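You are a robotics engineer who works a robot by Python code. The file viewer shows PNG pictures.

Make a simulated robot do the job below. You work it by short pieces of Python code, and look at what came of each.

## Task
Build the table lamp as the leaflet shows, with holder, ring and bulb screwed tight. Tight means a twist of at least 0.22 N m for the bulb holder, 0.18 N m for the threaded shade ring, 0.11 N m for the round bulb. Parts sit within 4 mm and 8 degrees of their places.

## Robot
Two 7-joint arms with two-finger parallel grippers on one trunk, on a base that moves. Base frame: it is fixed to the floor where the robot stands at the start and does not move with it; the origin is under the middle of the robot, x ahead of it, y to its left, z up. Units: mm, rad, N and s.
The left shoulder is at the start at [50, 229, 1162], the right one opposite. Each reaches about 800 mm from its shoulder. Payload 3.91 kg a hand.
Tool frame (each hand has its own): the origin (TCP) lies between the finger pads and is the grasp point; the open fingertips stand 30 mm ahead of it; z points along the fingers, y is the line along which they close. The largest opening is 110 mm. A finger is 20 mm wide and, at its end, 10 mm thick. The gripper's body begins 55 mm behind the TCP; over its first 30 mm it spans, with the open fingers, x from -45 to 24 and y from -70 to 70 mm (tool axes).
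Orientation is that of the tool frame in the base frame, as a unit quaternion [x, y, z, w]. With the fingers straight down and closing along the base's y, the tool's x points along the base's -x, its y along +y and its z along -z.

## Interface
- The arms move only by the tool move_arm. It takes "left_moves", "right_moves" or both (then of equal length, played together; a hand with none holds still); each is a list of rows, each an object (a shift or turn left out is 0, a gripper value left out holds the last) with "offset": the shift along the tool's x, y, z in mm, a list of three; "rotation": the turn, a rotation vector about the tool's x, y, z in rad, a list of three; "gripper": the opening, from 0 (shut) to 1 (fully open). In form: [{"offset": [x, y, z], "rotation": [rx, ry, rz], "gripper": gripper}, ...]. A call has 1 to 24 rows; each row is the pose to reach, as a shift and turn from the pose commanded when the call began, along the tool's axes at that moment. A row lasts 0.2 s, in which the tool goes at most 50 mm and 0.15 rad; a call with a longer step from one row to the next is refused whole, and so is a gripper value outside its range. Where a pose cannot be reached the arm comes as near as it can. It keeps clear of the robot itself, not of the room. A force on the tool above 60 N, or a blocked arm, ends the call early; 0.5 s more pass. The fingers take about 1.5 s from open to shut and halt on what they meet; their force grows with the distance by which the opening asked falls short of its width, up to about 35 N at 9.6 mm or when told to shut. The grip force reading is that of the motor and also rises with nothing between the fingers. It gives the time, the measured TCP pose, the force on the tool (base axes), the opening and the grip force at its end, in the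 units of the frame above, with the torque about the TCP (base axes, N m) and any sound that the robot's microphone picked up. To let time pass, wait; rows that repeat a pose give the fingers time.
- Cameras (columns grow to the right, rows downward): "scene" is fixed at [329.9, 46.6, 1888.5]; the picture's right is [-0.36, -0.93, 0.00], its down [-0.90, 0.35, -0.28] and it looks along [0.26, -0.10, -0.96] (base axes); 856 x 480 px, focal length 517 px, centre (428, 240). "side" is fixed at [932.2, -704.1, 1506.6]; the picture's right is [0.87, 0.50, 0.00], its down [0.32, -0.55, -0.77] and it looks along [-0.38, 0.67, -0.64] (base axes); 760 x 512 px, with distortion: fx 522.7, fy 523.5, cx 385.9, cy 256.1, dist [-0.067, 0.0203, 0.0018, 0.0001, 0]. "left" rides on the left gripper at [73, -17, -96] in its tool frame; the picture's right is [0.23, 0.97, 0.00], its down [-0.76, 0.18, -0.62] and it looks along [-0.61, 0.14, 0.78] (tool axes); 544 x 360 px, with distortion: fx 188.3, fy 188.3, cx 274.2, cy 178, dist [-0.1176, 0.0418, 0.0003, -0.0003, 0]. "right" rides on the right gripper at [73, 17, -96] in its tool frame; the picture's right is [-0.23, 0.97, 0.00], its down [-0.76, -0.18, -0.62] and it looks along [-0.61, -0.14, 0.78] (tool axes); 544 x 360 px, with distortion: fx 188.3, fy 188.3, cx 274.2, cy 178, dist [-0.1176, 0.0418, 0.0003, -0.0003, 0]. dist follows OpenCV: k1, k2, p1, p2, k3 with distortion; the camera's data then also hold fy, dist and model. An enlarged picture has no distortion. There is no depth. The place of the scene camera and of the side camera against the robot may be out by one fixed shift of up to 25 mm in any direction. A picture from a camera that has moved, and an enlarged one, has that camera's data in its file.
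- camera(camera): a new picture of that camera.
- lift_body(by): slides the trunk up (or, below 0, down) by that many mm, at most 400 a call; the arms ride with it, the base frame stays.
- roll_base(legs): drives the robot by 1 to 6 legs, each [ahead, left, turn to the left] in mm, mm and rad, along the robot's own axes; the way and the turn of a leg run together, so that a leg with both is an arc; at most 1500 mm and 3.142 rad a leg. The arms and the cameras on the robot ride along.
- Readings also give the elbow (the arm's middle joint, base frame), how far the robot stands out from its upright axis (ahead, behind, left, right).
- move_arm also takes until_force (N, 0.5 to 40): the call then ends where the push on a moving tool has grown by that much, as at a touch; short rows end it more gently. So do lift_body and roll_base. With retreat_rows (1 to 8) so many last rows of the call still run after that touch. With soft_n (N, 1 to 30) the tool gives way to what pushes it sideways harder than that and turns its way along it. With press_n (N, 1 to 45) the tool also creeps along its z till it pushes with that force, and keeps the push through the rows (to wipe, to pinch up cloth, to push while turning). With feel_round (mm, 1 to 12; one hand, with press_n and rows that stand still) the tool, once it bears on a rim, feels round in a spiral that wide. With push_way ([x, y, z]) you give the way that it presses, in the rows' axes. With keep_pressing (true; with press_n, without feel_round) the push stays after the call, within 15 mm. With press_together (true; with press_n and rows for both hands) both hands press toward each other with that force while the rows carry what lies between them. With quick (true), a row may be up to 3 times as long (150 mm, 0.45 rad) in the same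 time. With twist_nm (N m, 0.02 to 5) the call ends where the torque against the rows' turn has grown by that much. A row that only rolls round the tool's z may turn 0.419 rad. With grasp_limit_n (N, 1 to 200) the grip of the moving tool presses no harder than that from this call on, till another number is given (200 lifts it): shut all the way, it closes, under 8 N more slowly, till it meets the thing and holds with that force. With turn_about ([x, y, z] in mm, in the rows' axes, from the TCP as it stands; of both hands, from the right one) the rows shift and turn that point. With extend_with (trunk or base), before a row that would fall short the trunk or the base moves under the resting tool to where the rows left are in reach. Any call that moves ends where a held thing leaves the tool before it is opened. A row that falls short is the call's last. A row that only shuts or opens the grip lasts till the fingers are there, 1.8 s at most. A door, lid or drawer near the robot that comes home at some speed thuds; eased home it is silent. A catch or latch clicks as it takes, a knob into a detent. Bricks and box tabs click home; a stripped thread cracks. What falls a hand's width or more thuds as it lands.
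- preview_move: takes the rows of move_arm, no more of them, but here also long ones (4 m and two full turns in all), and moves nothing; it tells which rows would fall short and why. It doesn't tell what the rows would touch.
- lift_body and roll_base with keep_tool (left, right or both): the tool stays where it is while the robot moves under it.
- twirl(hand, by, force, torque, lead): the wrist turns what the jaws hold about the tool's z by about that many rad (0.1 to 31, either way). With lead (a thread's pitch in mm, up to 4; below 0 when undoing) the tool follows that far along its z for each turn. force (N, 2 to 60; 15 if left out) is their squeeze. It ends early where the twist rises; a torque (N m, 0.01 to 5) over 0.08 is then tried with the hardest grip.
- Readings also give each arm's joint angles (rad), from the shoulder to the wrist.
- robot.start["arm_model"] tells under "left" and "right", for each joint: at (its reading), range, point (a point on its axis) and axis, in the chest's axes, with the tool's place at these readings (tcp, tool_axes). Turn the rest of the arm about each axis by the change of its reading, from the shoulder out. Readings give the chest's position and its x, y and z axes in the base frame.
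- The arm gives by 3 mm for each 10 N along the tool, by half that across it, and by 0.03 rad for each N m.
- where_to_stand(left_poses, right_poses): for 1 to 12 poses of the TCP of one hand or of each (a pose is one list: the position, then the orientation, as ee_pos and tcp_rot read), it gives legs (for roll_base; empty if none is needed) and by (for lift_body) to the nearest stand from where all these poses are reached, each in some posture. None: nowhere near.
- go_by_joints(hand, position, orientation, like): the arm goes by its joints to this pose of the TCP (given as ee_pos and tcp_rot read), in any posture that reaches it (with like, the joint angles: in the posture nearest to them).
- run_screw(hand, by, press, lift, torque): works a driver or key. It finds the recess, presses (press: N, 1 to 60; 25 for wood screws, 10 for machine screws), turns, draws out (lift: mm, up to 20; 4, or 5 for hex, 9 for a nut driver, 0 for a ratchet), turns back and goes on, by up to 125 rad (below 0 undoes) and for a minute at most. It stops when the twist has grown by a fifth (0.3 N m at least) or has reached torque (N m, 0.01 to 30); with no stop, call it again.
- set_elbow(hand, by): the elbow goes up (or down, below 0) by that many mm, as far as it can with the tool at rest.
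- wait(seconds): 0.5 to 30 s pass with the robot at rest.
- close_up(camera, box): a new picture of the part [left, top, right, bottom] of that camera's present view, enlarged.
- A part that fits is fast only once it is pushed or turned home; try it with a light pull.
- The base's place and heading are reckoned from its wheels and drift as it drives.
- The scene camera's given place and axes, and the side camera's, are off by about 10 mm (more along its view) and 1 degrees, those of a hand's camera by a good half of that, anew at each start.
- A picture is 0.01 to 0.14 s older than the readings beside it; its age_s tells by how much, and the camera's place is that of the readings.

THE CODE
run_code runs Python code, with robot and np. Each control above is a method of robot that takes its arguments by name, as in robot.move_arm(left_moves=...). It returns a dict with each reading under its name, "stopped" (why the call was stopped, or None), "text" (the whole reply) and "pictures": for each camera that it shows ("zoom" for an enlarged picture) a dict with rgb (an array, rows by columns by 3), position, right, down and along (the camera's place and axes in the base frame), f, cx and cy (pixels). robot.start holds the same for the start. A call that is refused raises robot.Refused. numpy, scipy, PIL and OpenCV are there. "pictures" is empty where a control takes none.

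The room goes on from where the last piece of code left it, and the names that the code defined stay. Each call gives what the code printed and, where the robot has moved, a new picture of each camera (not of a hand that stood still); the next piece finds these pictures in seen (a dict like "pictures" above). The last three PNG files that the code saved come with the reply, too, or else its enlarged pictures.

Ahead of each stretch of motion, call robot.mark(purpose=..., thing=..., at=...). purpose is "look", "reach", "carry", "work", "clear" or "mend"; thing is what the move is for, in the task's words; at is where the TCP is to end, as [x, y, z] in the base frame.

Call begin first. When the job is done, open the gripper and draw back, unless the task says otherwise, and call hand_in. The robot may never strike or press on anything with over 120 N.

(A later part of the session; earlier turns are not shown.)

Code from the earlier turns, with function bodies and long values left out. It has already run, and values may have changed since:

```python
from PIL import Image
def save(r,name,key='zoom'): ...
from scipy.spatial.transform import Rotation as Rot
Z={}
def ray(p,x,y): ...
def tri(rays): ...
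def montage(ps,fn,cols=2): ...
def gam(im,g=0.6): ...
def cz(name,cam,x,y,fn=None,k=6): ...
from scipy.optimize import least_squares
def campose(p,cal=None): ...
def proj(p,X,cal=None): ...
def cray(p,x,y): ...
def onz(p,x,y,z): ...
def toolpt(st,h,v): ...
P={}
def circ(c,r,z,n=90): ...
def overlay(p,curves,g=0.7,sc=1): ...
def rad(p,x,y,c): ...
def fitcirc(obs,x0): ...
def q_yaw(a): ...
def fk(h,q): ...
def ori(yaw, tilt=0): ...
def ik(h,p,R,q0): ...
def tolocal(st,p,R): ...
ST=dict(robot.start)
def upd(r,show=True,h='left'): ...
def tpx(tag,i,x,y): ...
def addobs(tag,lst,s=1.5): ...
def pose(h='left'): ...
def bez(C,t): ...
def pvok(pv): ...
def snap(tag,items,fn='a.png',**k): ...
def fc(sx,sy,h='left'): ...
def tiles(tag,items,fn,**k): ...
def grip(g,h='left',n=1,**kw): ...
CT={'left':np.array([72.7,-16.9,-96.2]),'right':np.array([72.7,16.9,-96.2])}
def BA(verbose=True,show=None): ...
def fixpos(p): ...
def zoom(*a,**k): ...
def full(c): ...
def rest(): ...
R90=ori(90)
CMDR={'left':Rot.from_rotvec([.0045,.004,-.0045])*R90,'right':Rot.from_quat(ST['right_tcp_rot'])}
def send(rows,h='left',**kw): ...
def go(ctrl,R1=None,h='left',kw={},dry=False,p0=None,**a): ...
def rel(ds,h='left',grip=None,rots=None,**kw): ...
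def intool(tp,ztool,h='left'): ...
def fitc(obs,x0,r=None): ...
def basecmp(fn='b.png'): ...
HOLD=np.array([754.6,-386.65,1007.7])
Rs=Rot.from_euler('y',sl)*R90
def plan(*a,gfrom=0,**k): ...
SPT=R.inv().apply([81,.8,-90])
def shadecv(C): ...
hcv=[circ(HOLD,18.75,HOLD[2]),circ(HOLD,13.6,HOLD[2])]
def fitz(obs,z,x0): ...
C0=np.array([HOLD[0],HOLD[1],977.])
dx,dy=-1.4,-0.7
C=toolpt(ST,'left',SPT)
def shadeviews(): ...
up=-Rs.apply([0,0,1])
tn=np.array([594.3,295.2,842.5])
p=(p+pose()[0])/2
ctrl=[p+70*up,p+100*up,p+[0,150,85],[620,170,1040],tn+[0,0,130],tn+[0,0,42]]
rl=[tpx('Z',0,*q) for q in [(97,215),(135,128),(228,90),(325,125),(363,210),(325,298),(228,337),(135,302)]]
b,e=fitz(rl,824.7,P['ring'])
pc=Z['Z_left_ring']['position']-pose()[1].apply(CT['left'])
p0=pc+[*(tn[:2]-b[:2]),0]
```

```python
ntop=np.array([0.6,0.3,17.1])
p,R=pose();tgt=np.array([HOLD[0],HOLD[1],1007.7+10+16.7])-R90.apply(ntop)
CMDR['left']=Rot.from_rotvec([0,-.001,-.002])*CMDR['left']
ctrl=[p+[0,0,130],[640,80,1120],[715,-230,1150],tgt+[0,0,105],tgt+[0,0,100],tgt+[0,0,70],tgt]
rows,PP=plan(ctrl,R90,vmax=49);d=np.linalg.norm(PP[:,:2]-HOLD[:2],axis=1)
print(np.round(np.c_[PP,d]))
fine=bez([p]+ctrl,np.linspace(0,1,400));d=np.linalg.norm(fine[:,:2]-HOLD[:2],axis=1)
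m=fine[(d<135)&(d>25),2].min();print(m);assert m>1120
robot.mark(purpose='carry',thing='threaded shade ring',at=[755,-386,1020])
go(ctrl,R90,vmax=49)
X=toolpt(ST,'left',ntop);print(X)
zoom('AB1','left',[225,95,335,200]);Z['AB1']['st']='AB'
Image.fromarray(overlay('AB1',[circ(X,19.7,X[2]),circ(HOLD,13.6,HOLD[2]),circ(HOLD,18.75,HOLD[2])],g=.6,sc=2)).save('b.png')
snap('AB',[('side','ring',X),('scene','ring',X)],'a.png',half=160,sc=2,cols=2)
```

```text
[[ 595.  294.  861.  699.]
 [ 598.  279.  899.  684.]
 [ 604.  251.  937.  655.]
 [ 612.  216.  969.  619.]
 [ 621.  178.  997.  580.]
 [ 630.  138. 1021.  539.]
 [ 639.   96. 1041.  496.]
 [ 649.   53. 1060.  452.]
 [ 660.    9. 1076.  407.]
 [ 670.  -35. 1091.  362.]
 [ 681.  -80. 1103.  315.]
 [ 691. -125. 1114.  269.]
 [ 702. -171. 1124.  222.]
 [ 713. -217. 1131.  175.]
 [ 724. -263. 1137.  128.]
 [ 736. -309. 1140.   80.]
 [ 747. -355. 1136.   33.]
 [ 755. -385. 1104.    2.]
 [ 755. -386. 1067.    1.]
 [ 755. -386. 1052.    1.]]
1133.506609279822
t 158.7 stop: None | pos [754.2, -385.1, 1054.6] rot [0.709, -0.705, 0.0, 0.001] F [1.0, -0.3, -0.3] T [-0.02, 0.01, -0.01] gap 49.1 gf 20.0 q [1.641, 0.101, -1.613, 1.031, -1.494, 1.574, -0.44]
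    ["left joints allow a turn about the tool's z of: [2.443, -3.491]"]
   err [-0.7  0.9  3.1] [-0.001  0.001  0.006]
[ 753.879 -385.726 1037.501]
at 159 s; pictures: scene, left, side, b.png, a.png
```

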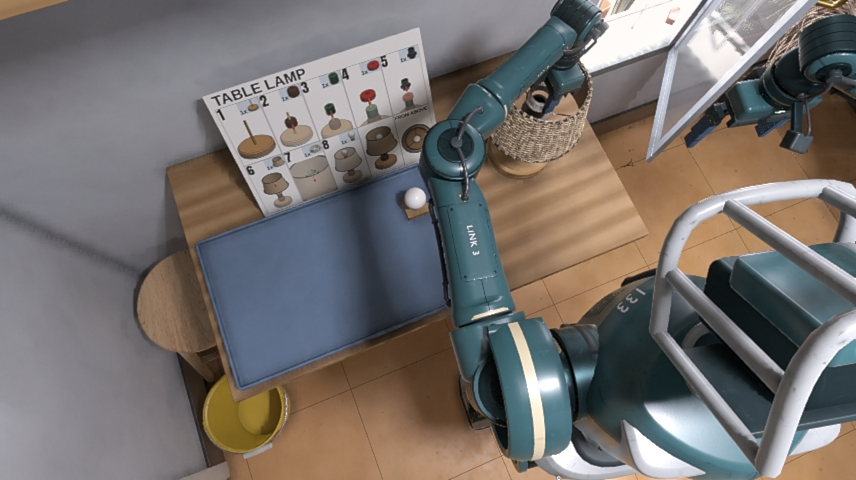

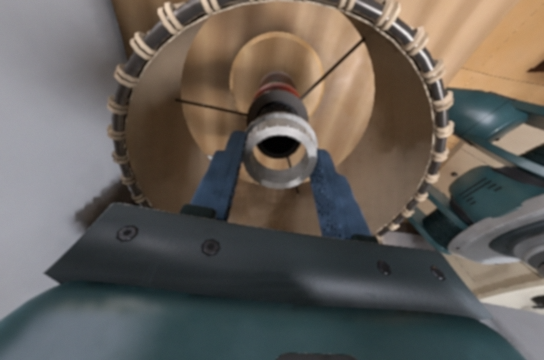

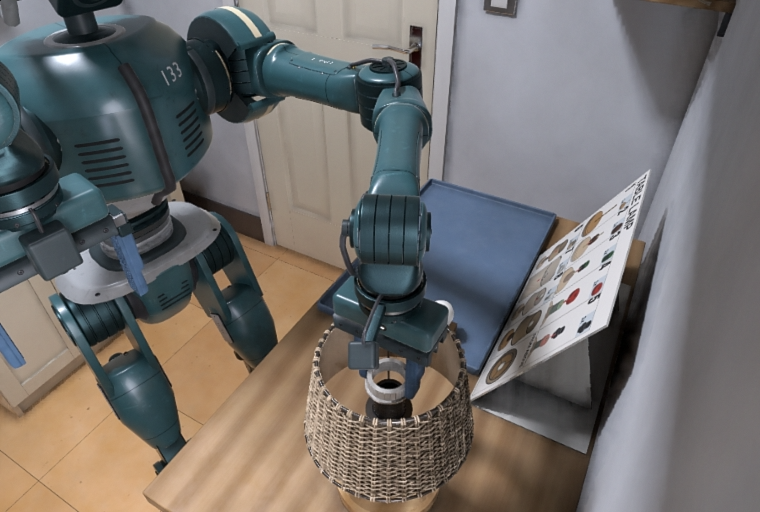

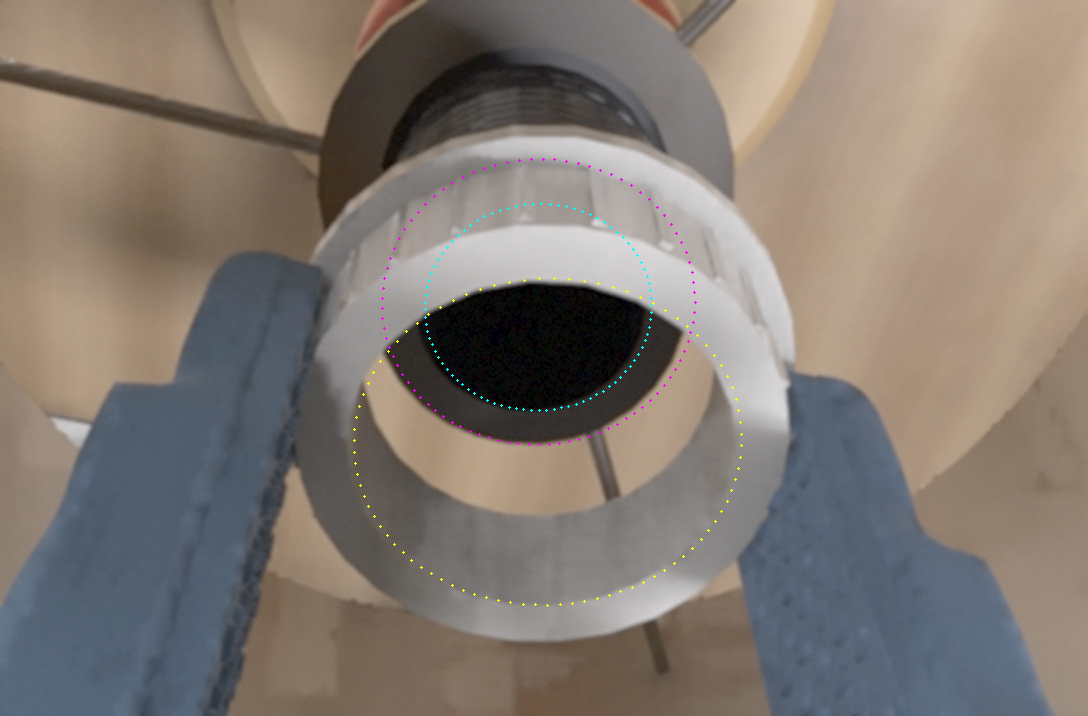

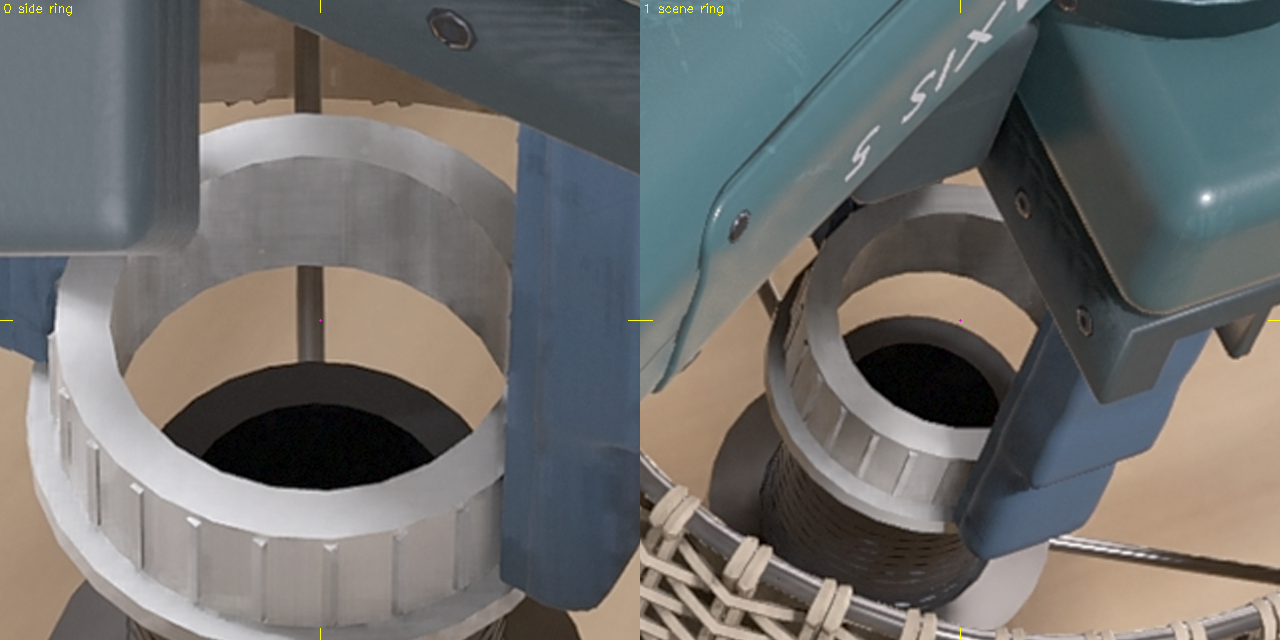

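```python
t,e=fitc([tpx('AB',0,*q) for q in [(110,325),(315,155),(320,490),(165,432),(470,432),(480,232)]]+[tpx('AB',1,*q) for q in [(835,315),(950,213),(965,428),(870,385),(862,250)]],X);print(t,e)
CMDR['left']=Rot.from_rotvec([0,0,.003])*CMDR['left']
dx,dy=0.6*(HOLD[:2]-t[:2]);print(dx,dy)
assert abs(dx)<2 and abs(dy)<2
rel([[dx,dy,-z] for z in (3,7,10,12,14,16,18,20,22,24,26,28,30,32,34,36,38,40,42,44)],until_force=4)
X=toolpt(ST,'left',ntop);print(X)
def ringviews(tag,X):
    zoom(tag+'1','left',[225,95,335,200]);Z[tag+'1']['st']=tag
    Image.fromarray(overlay(tag+'1',[circ(X,19.7,X[2]),circ(HOLD,13.6,HOLD[2]),circ(HOLD,18.75,HOLD[2])],g=.6,sc=2)).save('b.png')
    snap(tag,[('side','ring',X),('scene','ring',X)],'a.png',half=160,sc=2,cols=2)
ringviews('AC',X)
```

```text
[ 753.543 -385.846 1037.692   19.576] [ 0.2  0.2  0.1 -0.1 -0.1 -0.5  0.6 -0.1 -0.3 -0.2  0.1]
0.634102859604468 -0.4822482940132886
t 162.8 stop: stopped in row 18 (left hand): the force on the tool changed by as much as was asked; the commanded pose now lies on the row's line, as far along as the tool got | pos [754.7, -385.2, 1018.2] rot [0.709, -0.706, 0.0, 0.001] F [-0.4, 0.0, 0.3] T [-0.01, -0.03, -0.04] gap 49.1 gf 19.9 q [1.583, 0.098, -1.639, 1.026, -1.525, 1.518, -0.442]
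    ["left joints allow a turn about the tool's z of: [2.443, -3.491]", "stopped in row 18 (left hand): the force on the tool changed by as much as was asked; the commanded pose now lies on the row's line, as far along as the tool got"]
[ 754.378 -385.825 1001.101]
at 163 s; pictures: scene, left, side, b.png, a.png
```

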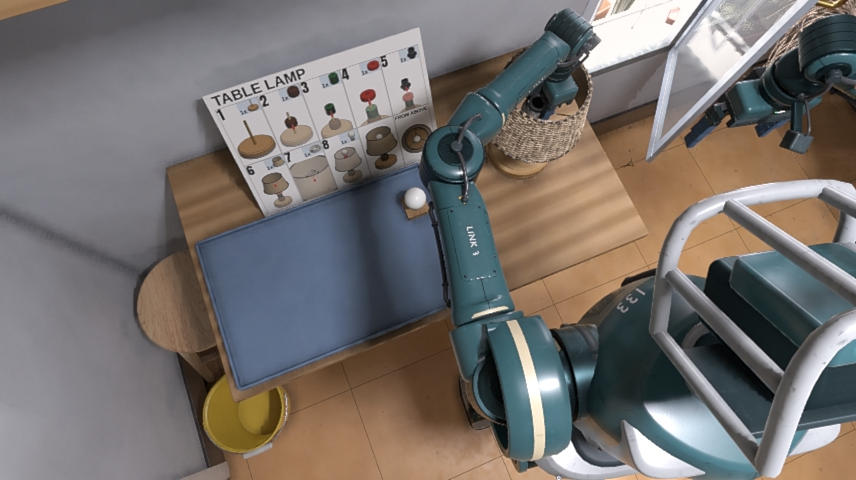

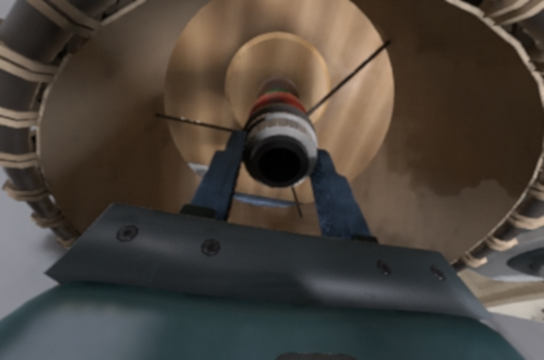

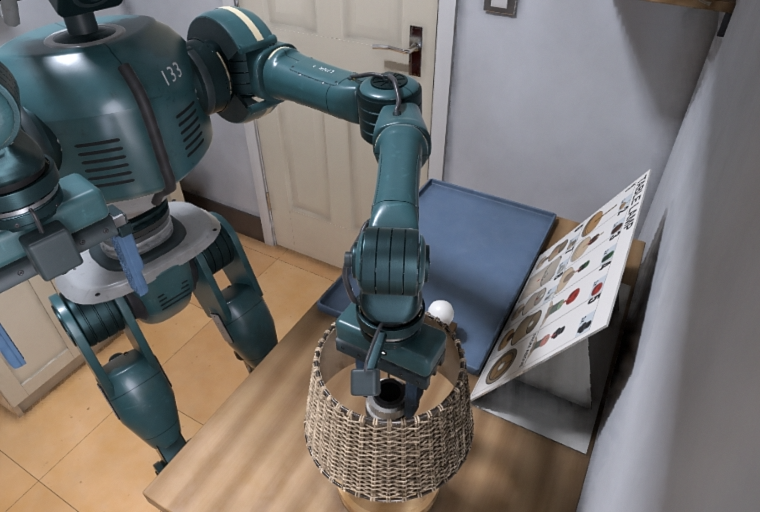

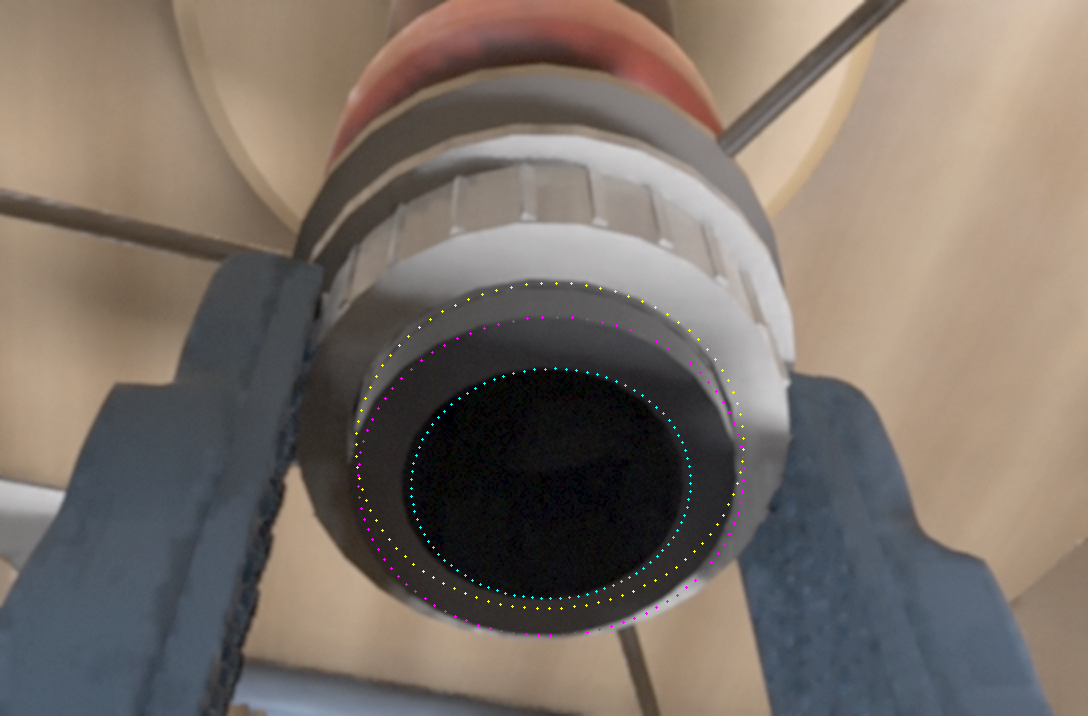

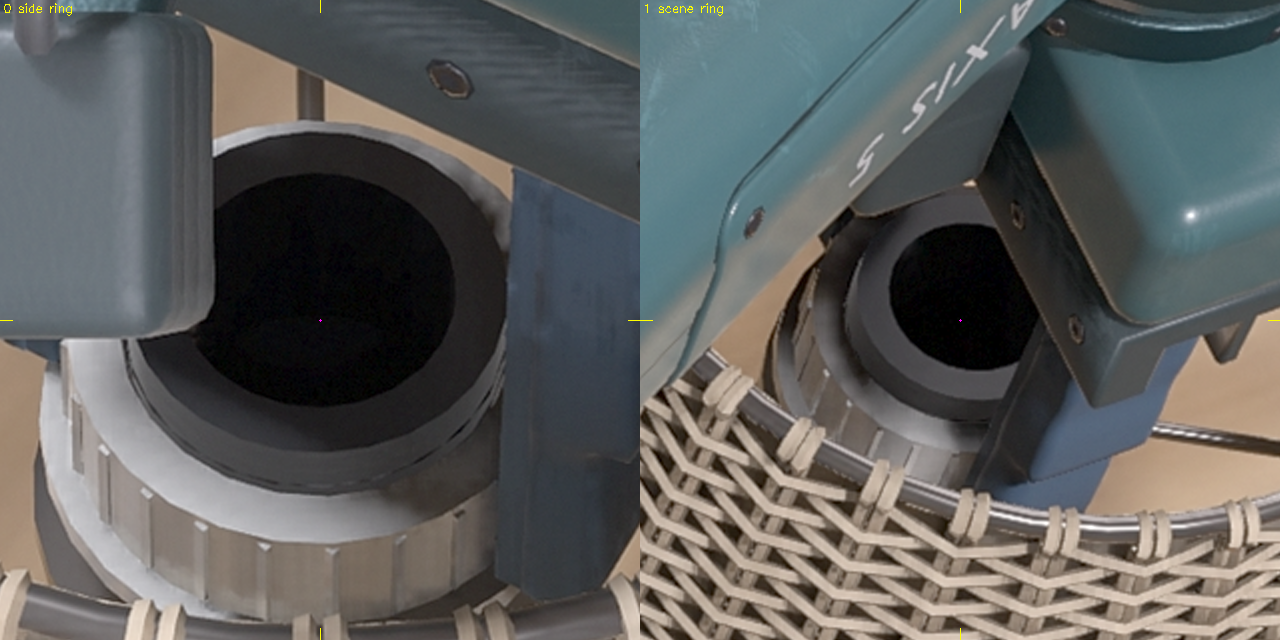

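```python
def zfit(obs,r,z0=1000):
    s=least_squares(lambda x:[np.linalg.norm(onz(n,u,v,x[0])[:2]-HOLD[:2])-r for n,u,v in obs],[z0]);return s.x,np.round(s.fun,1)
print(zfit([tpx('AC',0,*q) for q in [(325,495),(222,473),(420,470)]],19.6),zfit([tpx('AC',1,*q) for q in [(960,422),(900,408)]],19.6))
robot.mark(purpose='work',thing='threaded shade ring',at=[755,-386,1010])
r=send([{'offset':[0,0,0],'rotation':[0,0,a]} for a in (0.1,0.4,0.8,1.2,1.6,2.0,2.3)],press_n=3,twist_nm=0.12,turn_about=[0.5,0,0])
X=toolpt(ST,'left',ntop);print(X)
ringviews('AD',np.array([*HOLD[:2],1000.]))
```

```text
(array([1001.545]), array([ 0.1,  0. , -0.1])) (array([1000.365]), array([-0.5,  0.5]))
t 164.8 stop: None | pos [755.4, -387.6, 1017.3] rot [0.355, 0.935, 0.0, 0.0] F [-0.2, -3.5, 1.5] T [0.07, 0.0, 0.03] gap 49.1 gf 19.8 q [1.567, 0.091, -1.614, 1.014, -1.546, 1.532, -2.749]
    ["left joints allow a turn about the tool's z of: [0.175, -5.76]"]
[ 755.15  -386.977 1000.2  ]
at 165 s; pictures: scene, left, side, b.png, a.png
```

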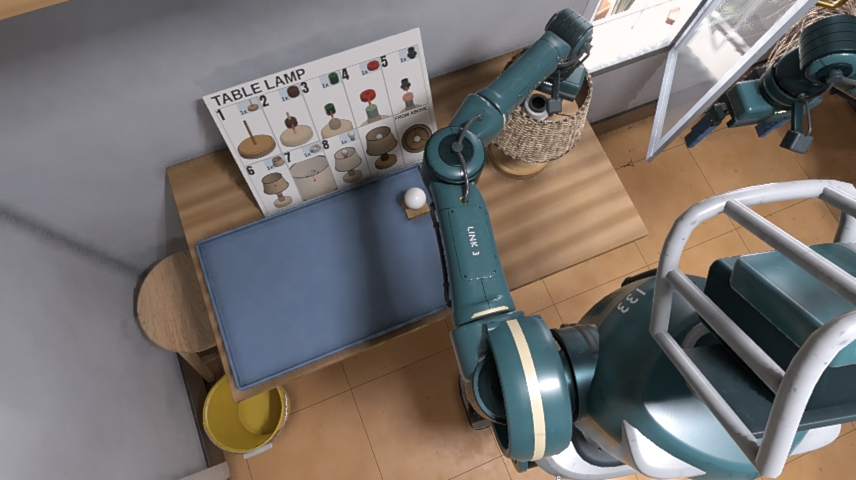

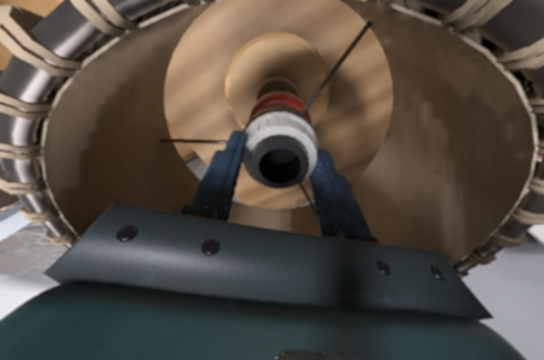

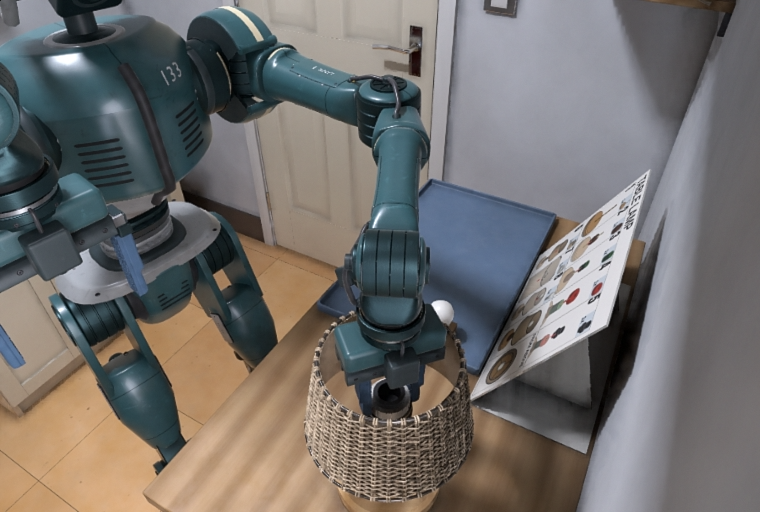

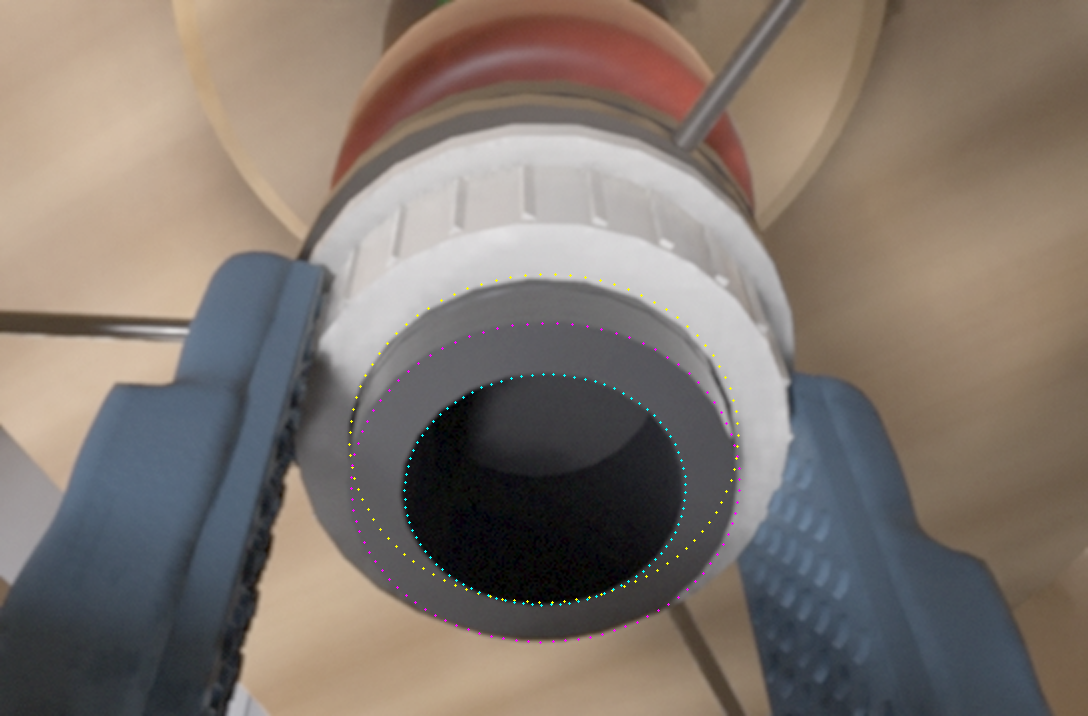

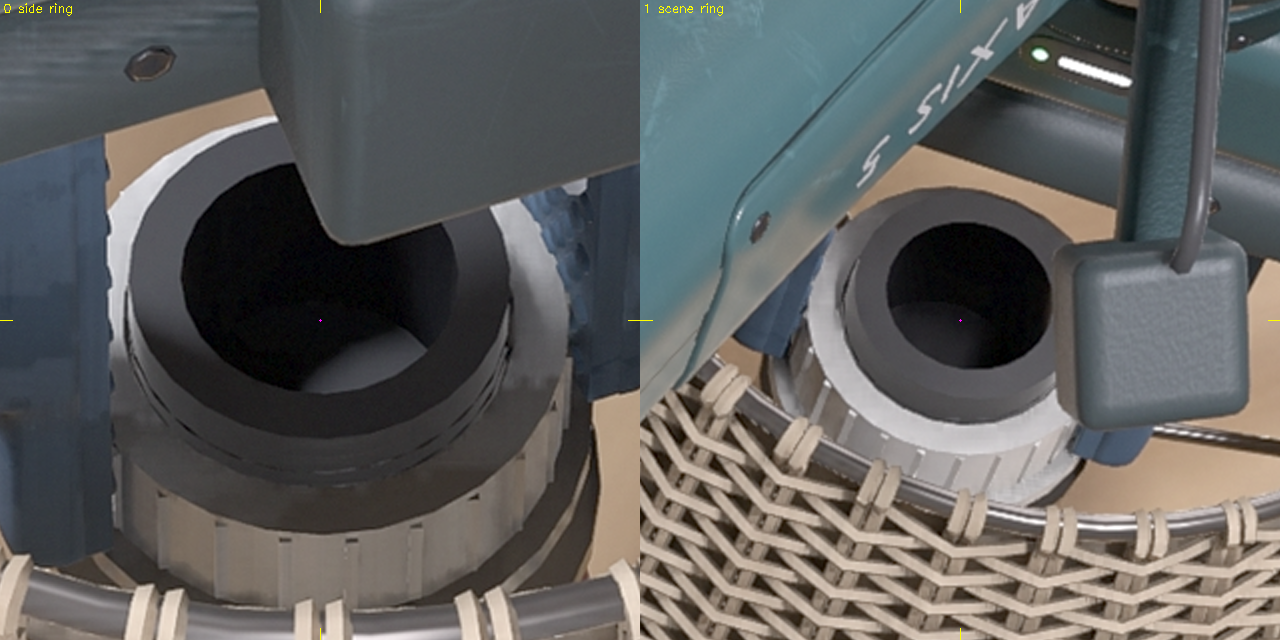

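```python
r=upd(robot.twirl(hand='left',by=25,force=18,torque=0.25,lead=2.3));CMDR['left']=pose()[1]
ringviews('AE',np.array([*HOLD[:2],992.7]))
```

```text
t 215.8 stop: the twist at the wrist rose to the torque asked for | pos [755.0, -386.4, 1011.6] rot [0.912, -0.409, 0.0, 0.001] F [-0.3, 0.2, 0.5] T [0.03, -0.01, 0.02] gap 73.5 gf 0.0 q [1.534, 0.094, -1.576, 1.019, -1.597, 1.545, 0.281]
    ['left_mean force: [0.7, 0.14, 0.11]', 'right_mean force: [0.09, -0.31, 0.05]', 'fingers rolled: 16.842', 'strokes: 8']
at 216 s; pictures: scene, left, side, b.png, a.png
```

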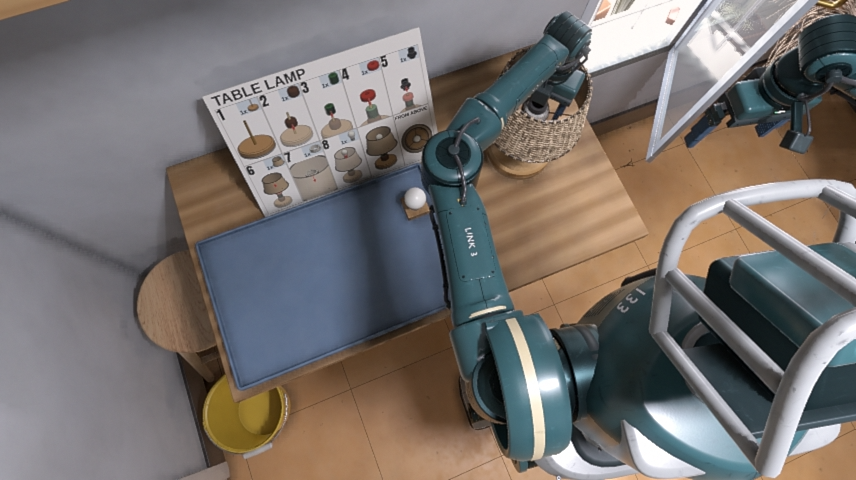

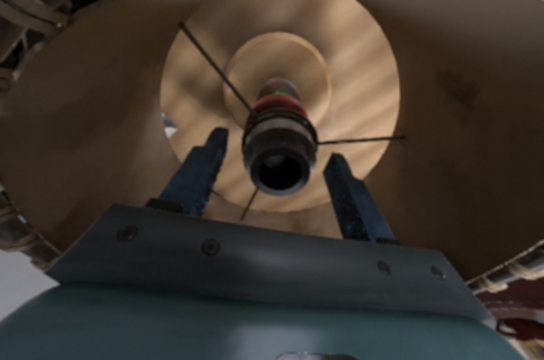

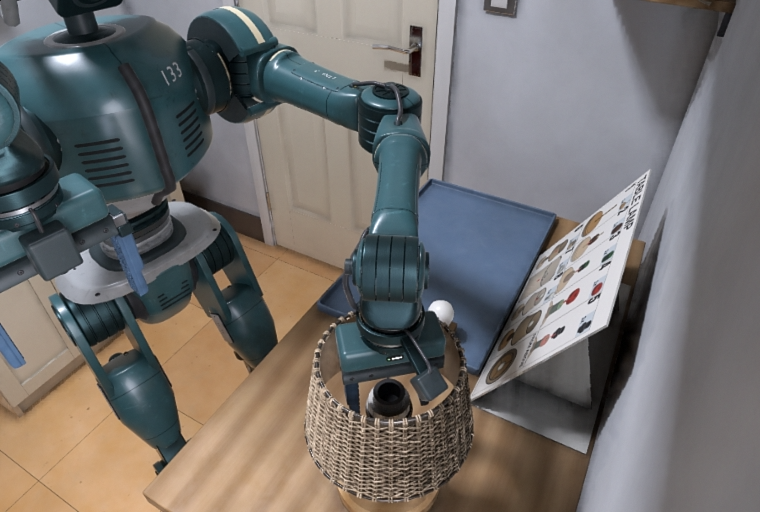

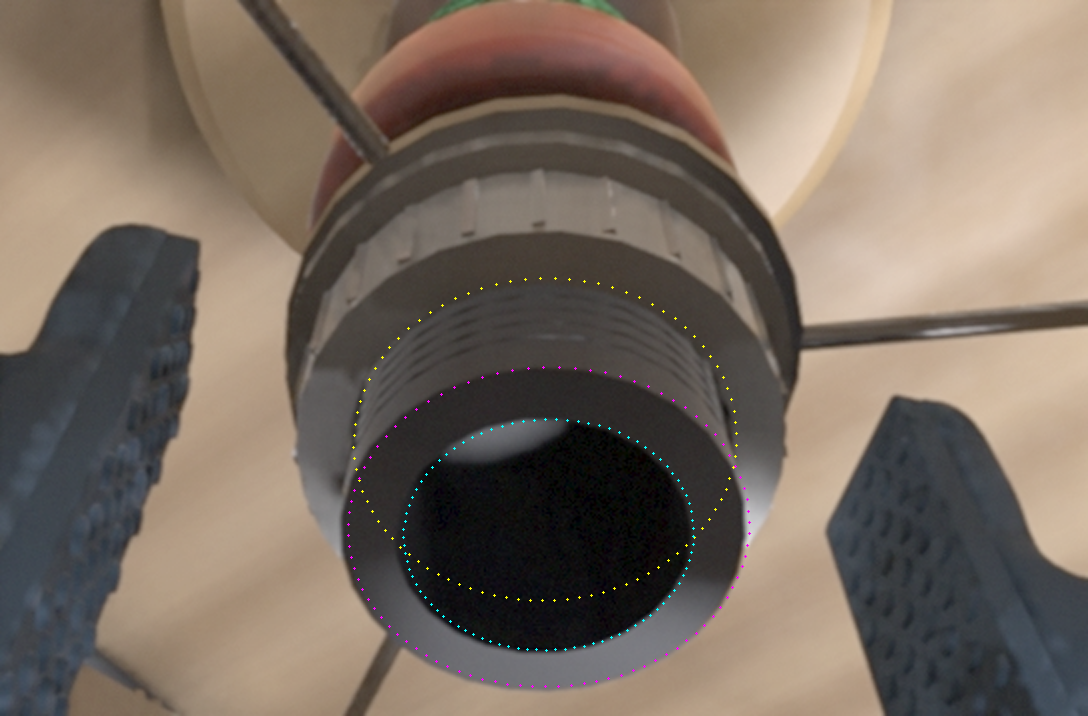

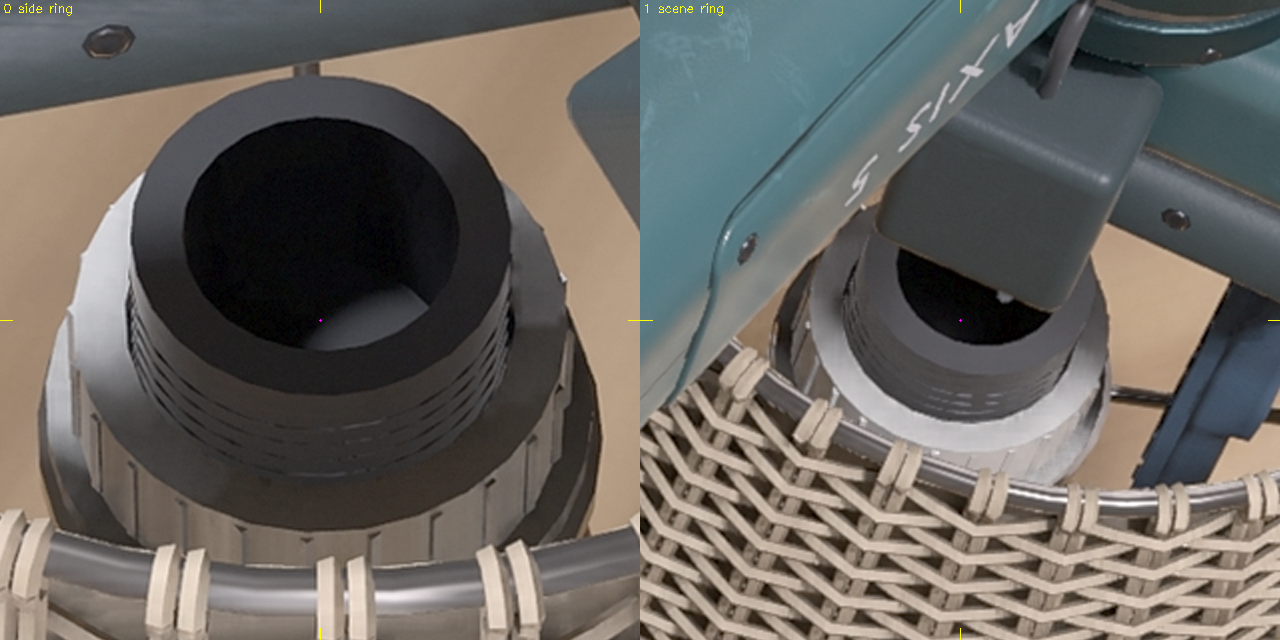

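```python
bc=(P['bpp']+P['bmm']+P['bmp']+P['bpm'])/4;print(bc)
cz('b_si','side',441,320);cz('b_sc','scene',415,200)
u,v=proj(full('right'),bc+[0,0,25]);cz('b_r','right',u,v)
ims=[]
for n in ['si_b','sc_bb','b_r','R0_b']:
    ims.append(overlay(n,[circ(bc,22.4,868,60),circ(bc,13,827.7,40),circ(bc,0.1,890,3)],g=1,sc=1 if n in('si_b','sc_bb') else 1.4))
montage(ims,'a.png')
```

```text
[ 704.39  -109.529  827.514]
at 216 s; pictures: a.png
```

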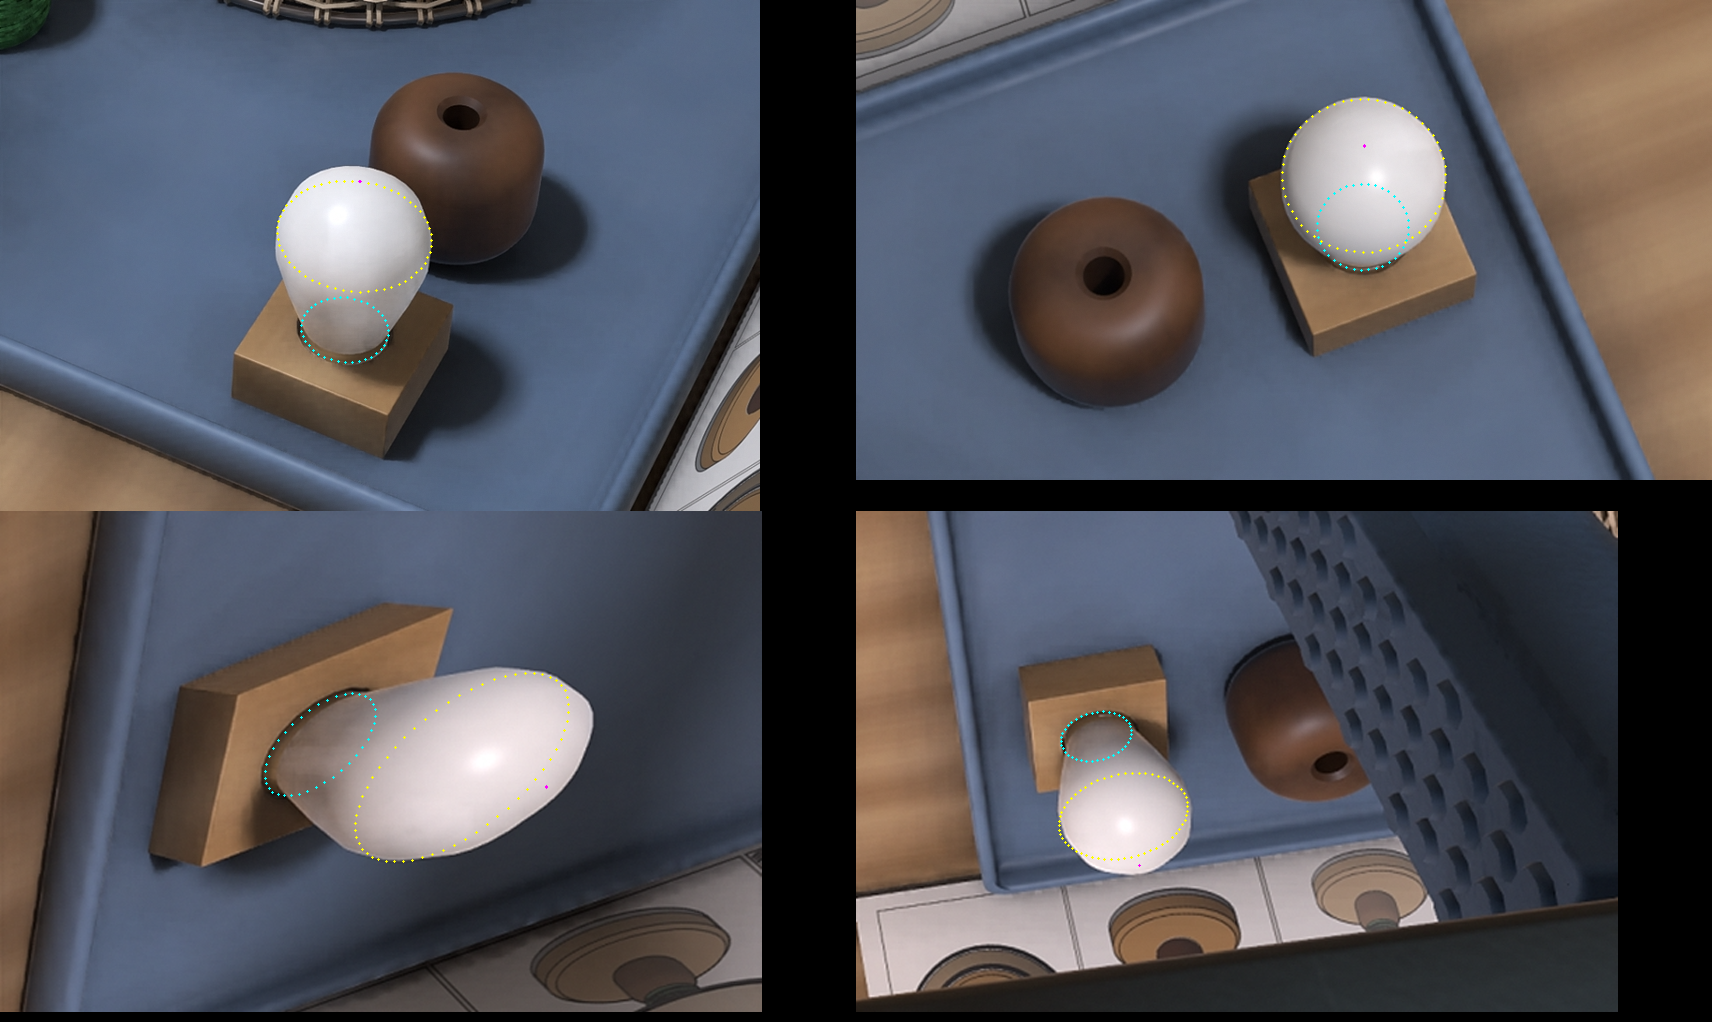

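```python
p,R=pose();tu=np.array([704.3,-109.5,877.])
ctrl=[p+[0,0,110],p+[0,0,150],p+[0,10,150],[735,-290,1170],[706,-130,1150],tu+[0,0,170],tu+[0,0,55]]
fine=bez([p]+ctrl,np.linspace(0,1,400));d=np.linalg.norm(fine[:,:2]-HOLD[:2],axis=1)
m=fine[(d<140)&(d>15),2].min();print(m);assert m>1110
print(np.round(plan(ctrl,R90,rspan=(.25,.8))[1]))
robot.mark(purpose='reach',thing='round bulb',at=tu.round().tolist())
go(ctrl,R90,rspan=(.25,.8),grip=62/110,gfrom=3)
def bulbcv(c,dz=0): return [circ(c,22.5,866+dz,60),circ(c,13,827.7+dz,40)]
zoom('AF1','left',[215,85,345,185]);Z['AF1']['st']='AF';cz('AF2','side',443,300);cz('AF3','scene',415,200)
f4=[np.array([fc(1,1),fc(1,-1),fc(-1,1)])]
montage([overlay('AF1',bulbcv(tu)+[np.array([P[k] for k in ['bmm','bpm','bpp','bmp']])],g=1,sc=1.5),overlay('AF2',bulbcv(tu)+f4),overlay('AF3',bulbcv(tu)+f4)],'b.png')
shadeviews()
```

```text
1135.4248059477216
[[ 755. -386. 1029.]
 [ 755. -386. 1066.]
 [ 754. -383. 1109.]
 [ 750. -361. 1144.]
 [ 743. -320. 1152.]
 [ 735. -278. 1147.]
 [ 727. -237. 1136.]
 [ 720. -199. 1118.]
 [ 714. -165. 1092.]
 [ 709. -138. 1060.]
 [ 706. -120. 1021.]
 [ 705. -112.  979.]
 [ 704. -110.  946.]
 [ 704. -110.  932.]]
t 219.1 stop: None | pos [706.7, -108.1, 930.9] rot [0.708, -0.707, -0.001, 0.0] F [-0.7, 0.0, 0.9] T [0.01, 0.0, -0.02] gap 61.8 gf 0.1 q [1.342, 0.97, -1.59, 1.768, -1.74, 1.395, -0.559]
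    ["left joints allow a turn about the tool's z of: [2.443, -3.491]"]
   err [ 2.4  1.4 -1.1] [0.001 0.001 0.001]
at 219 s; pictures: scene, left, side, b.png, a.png
```

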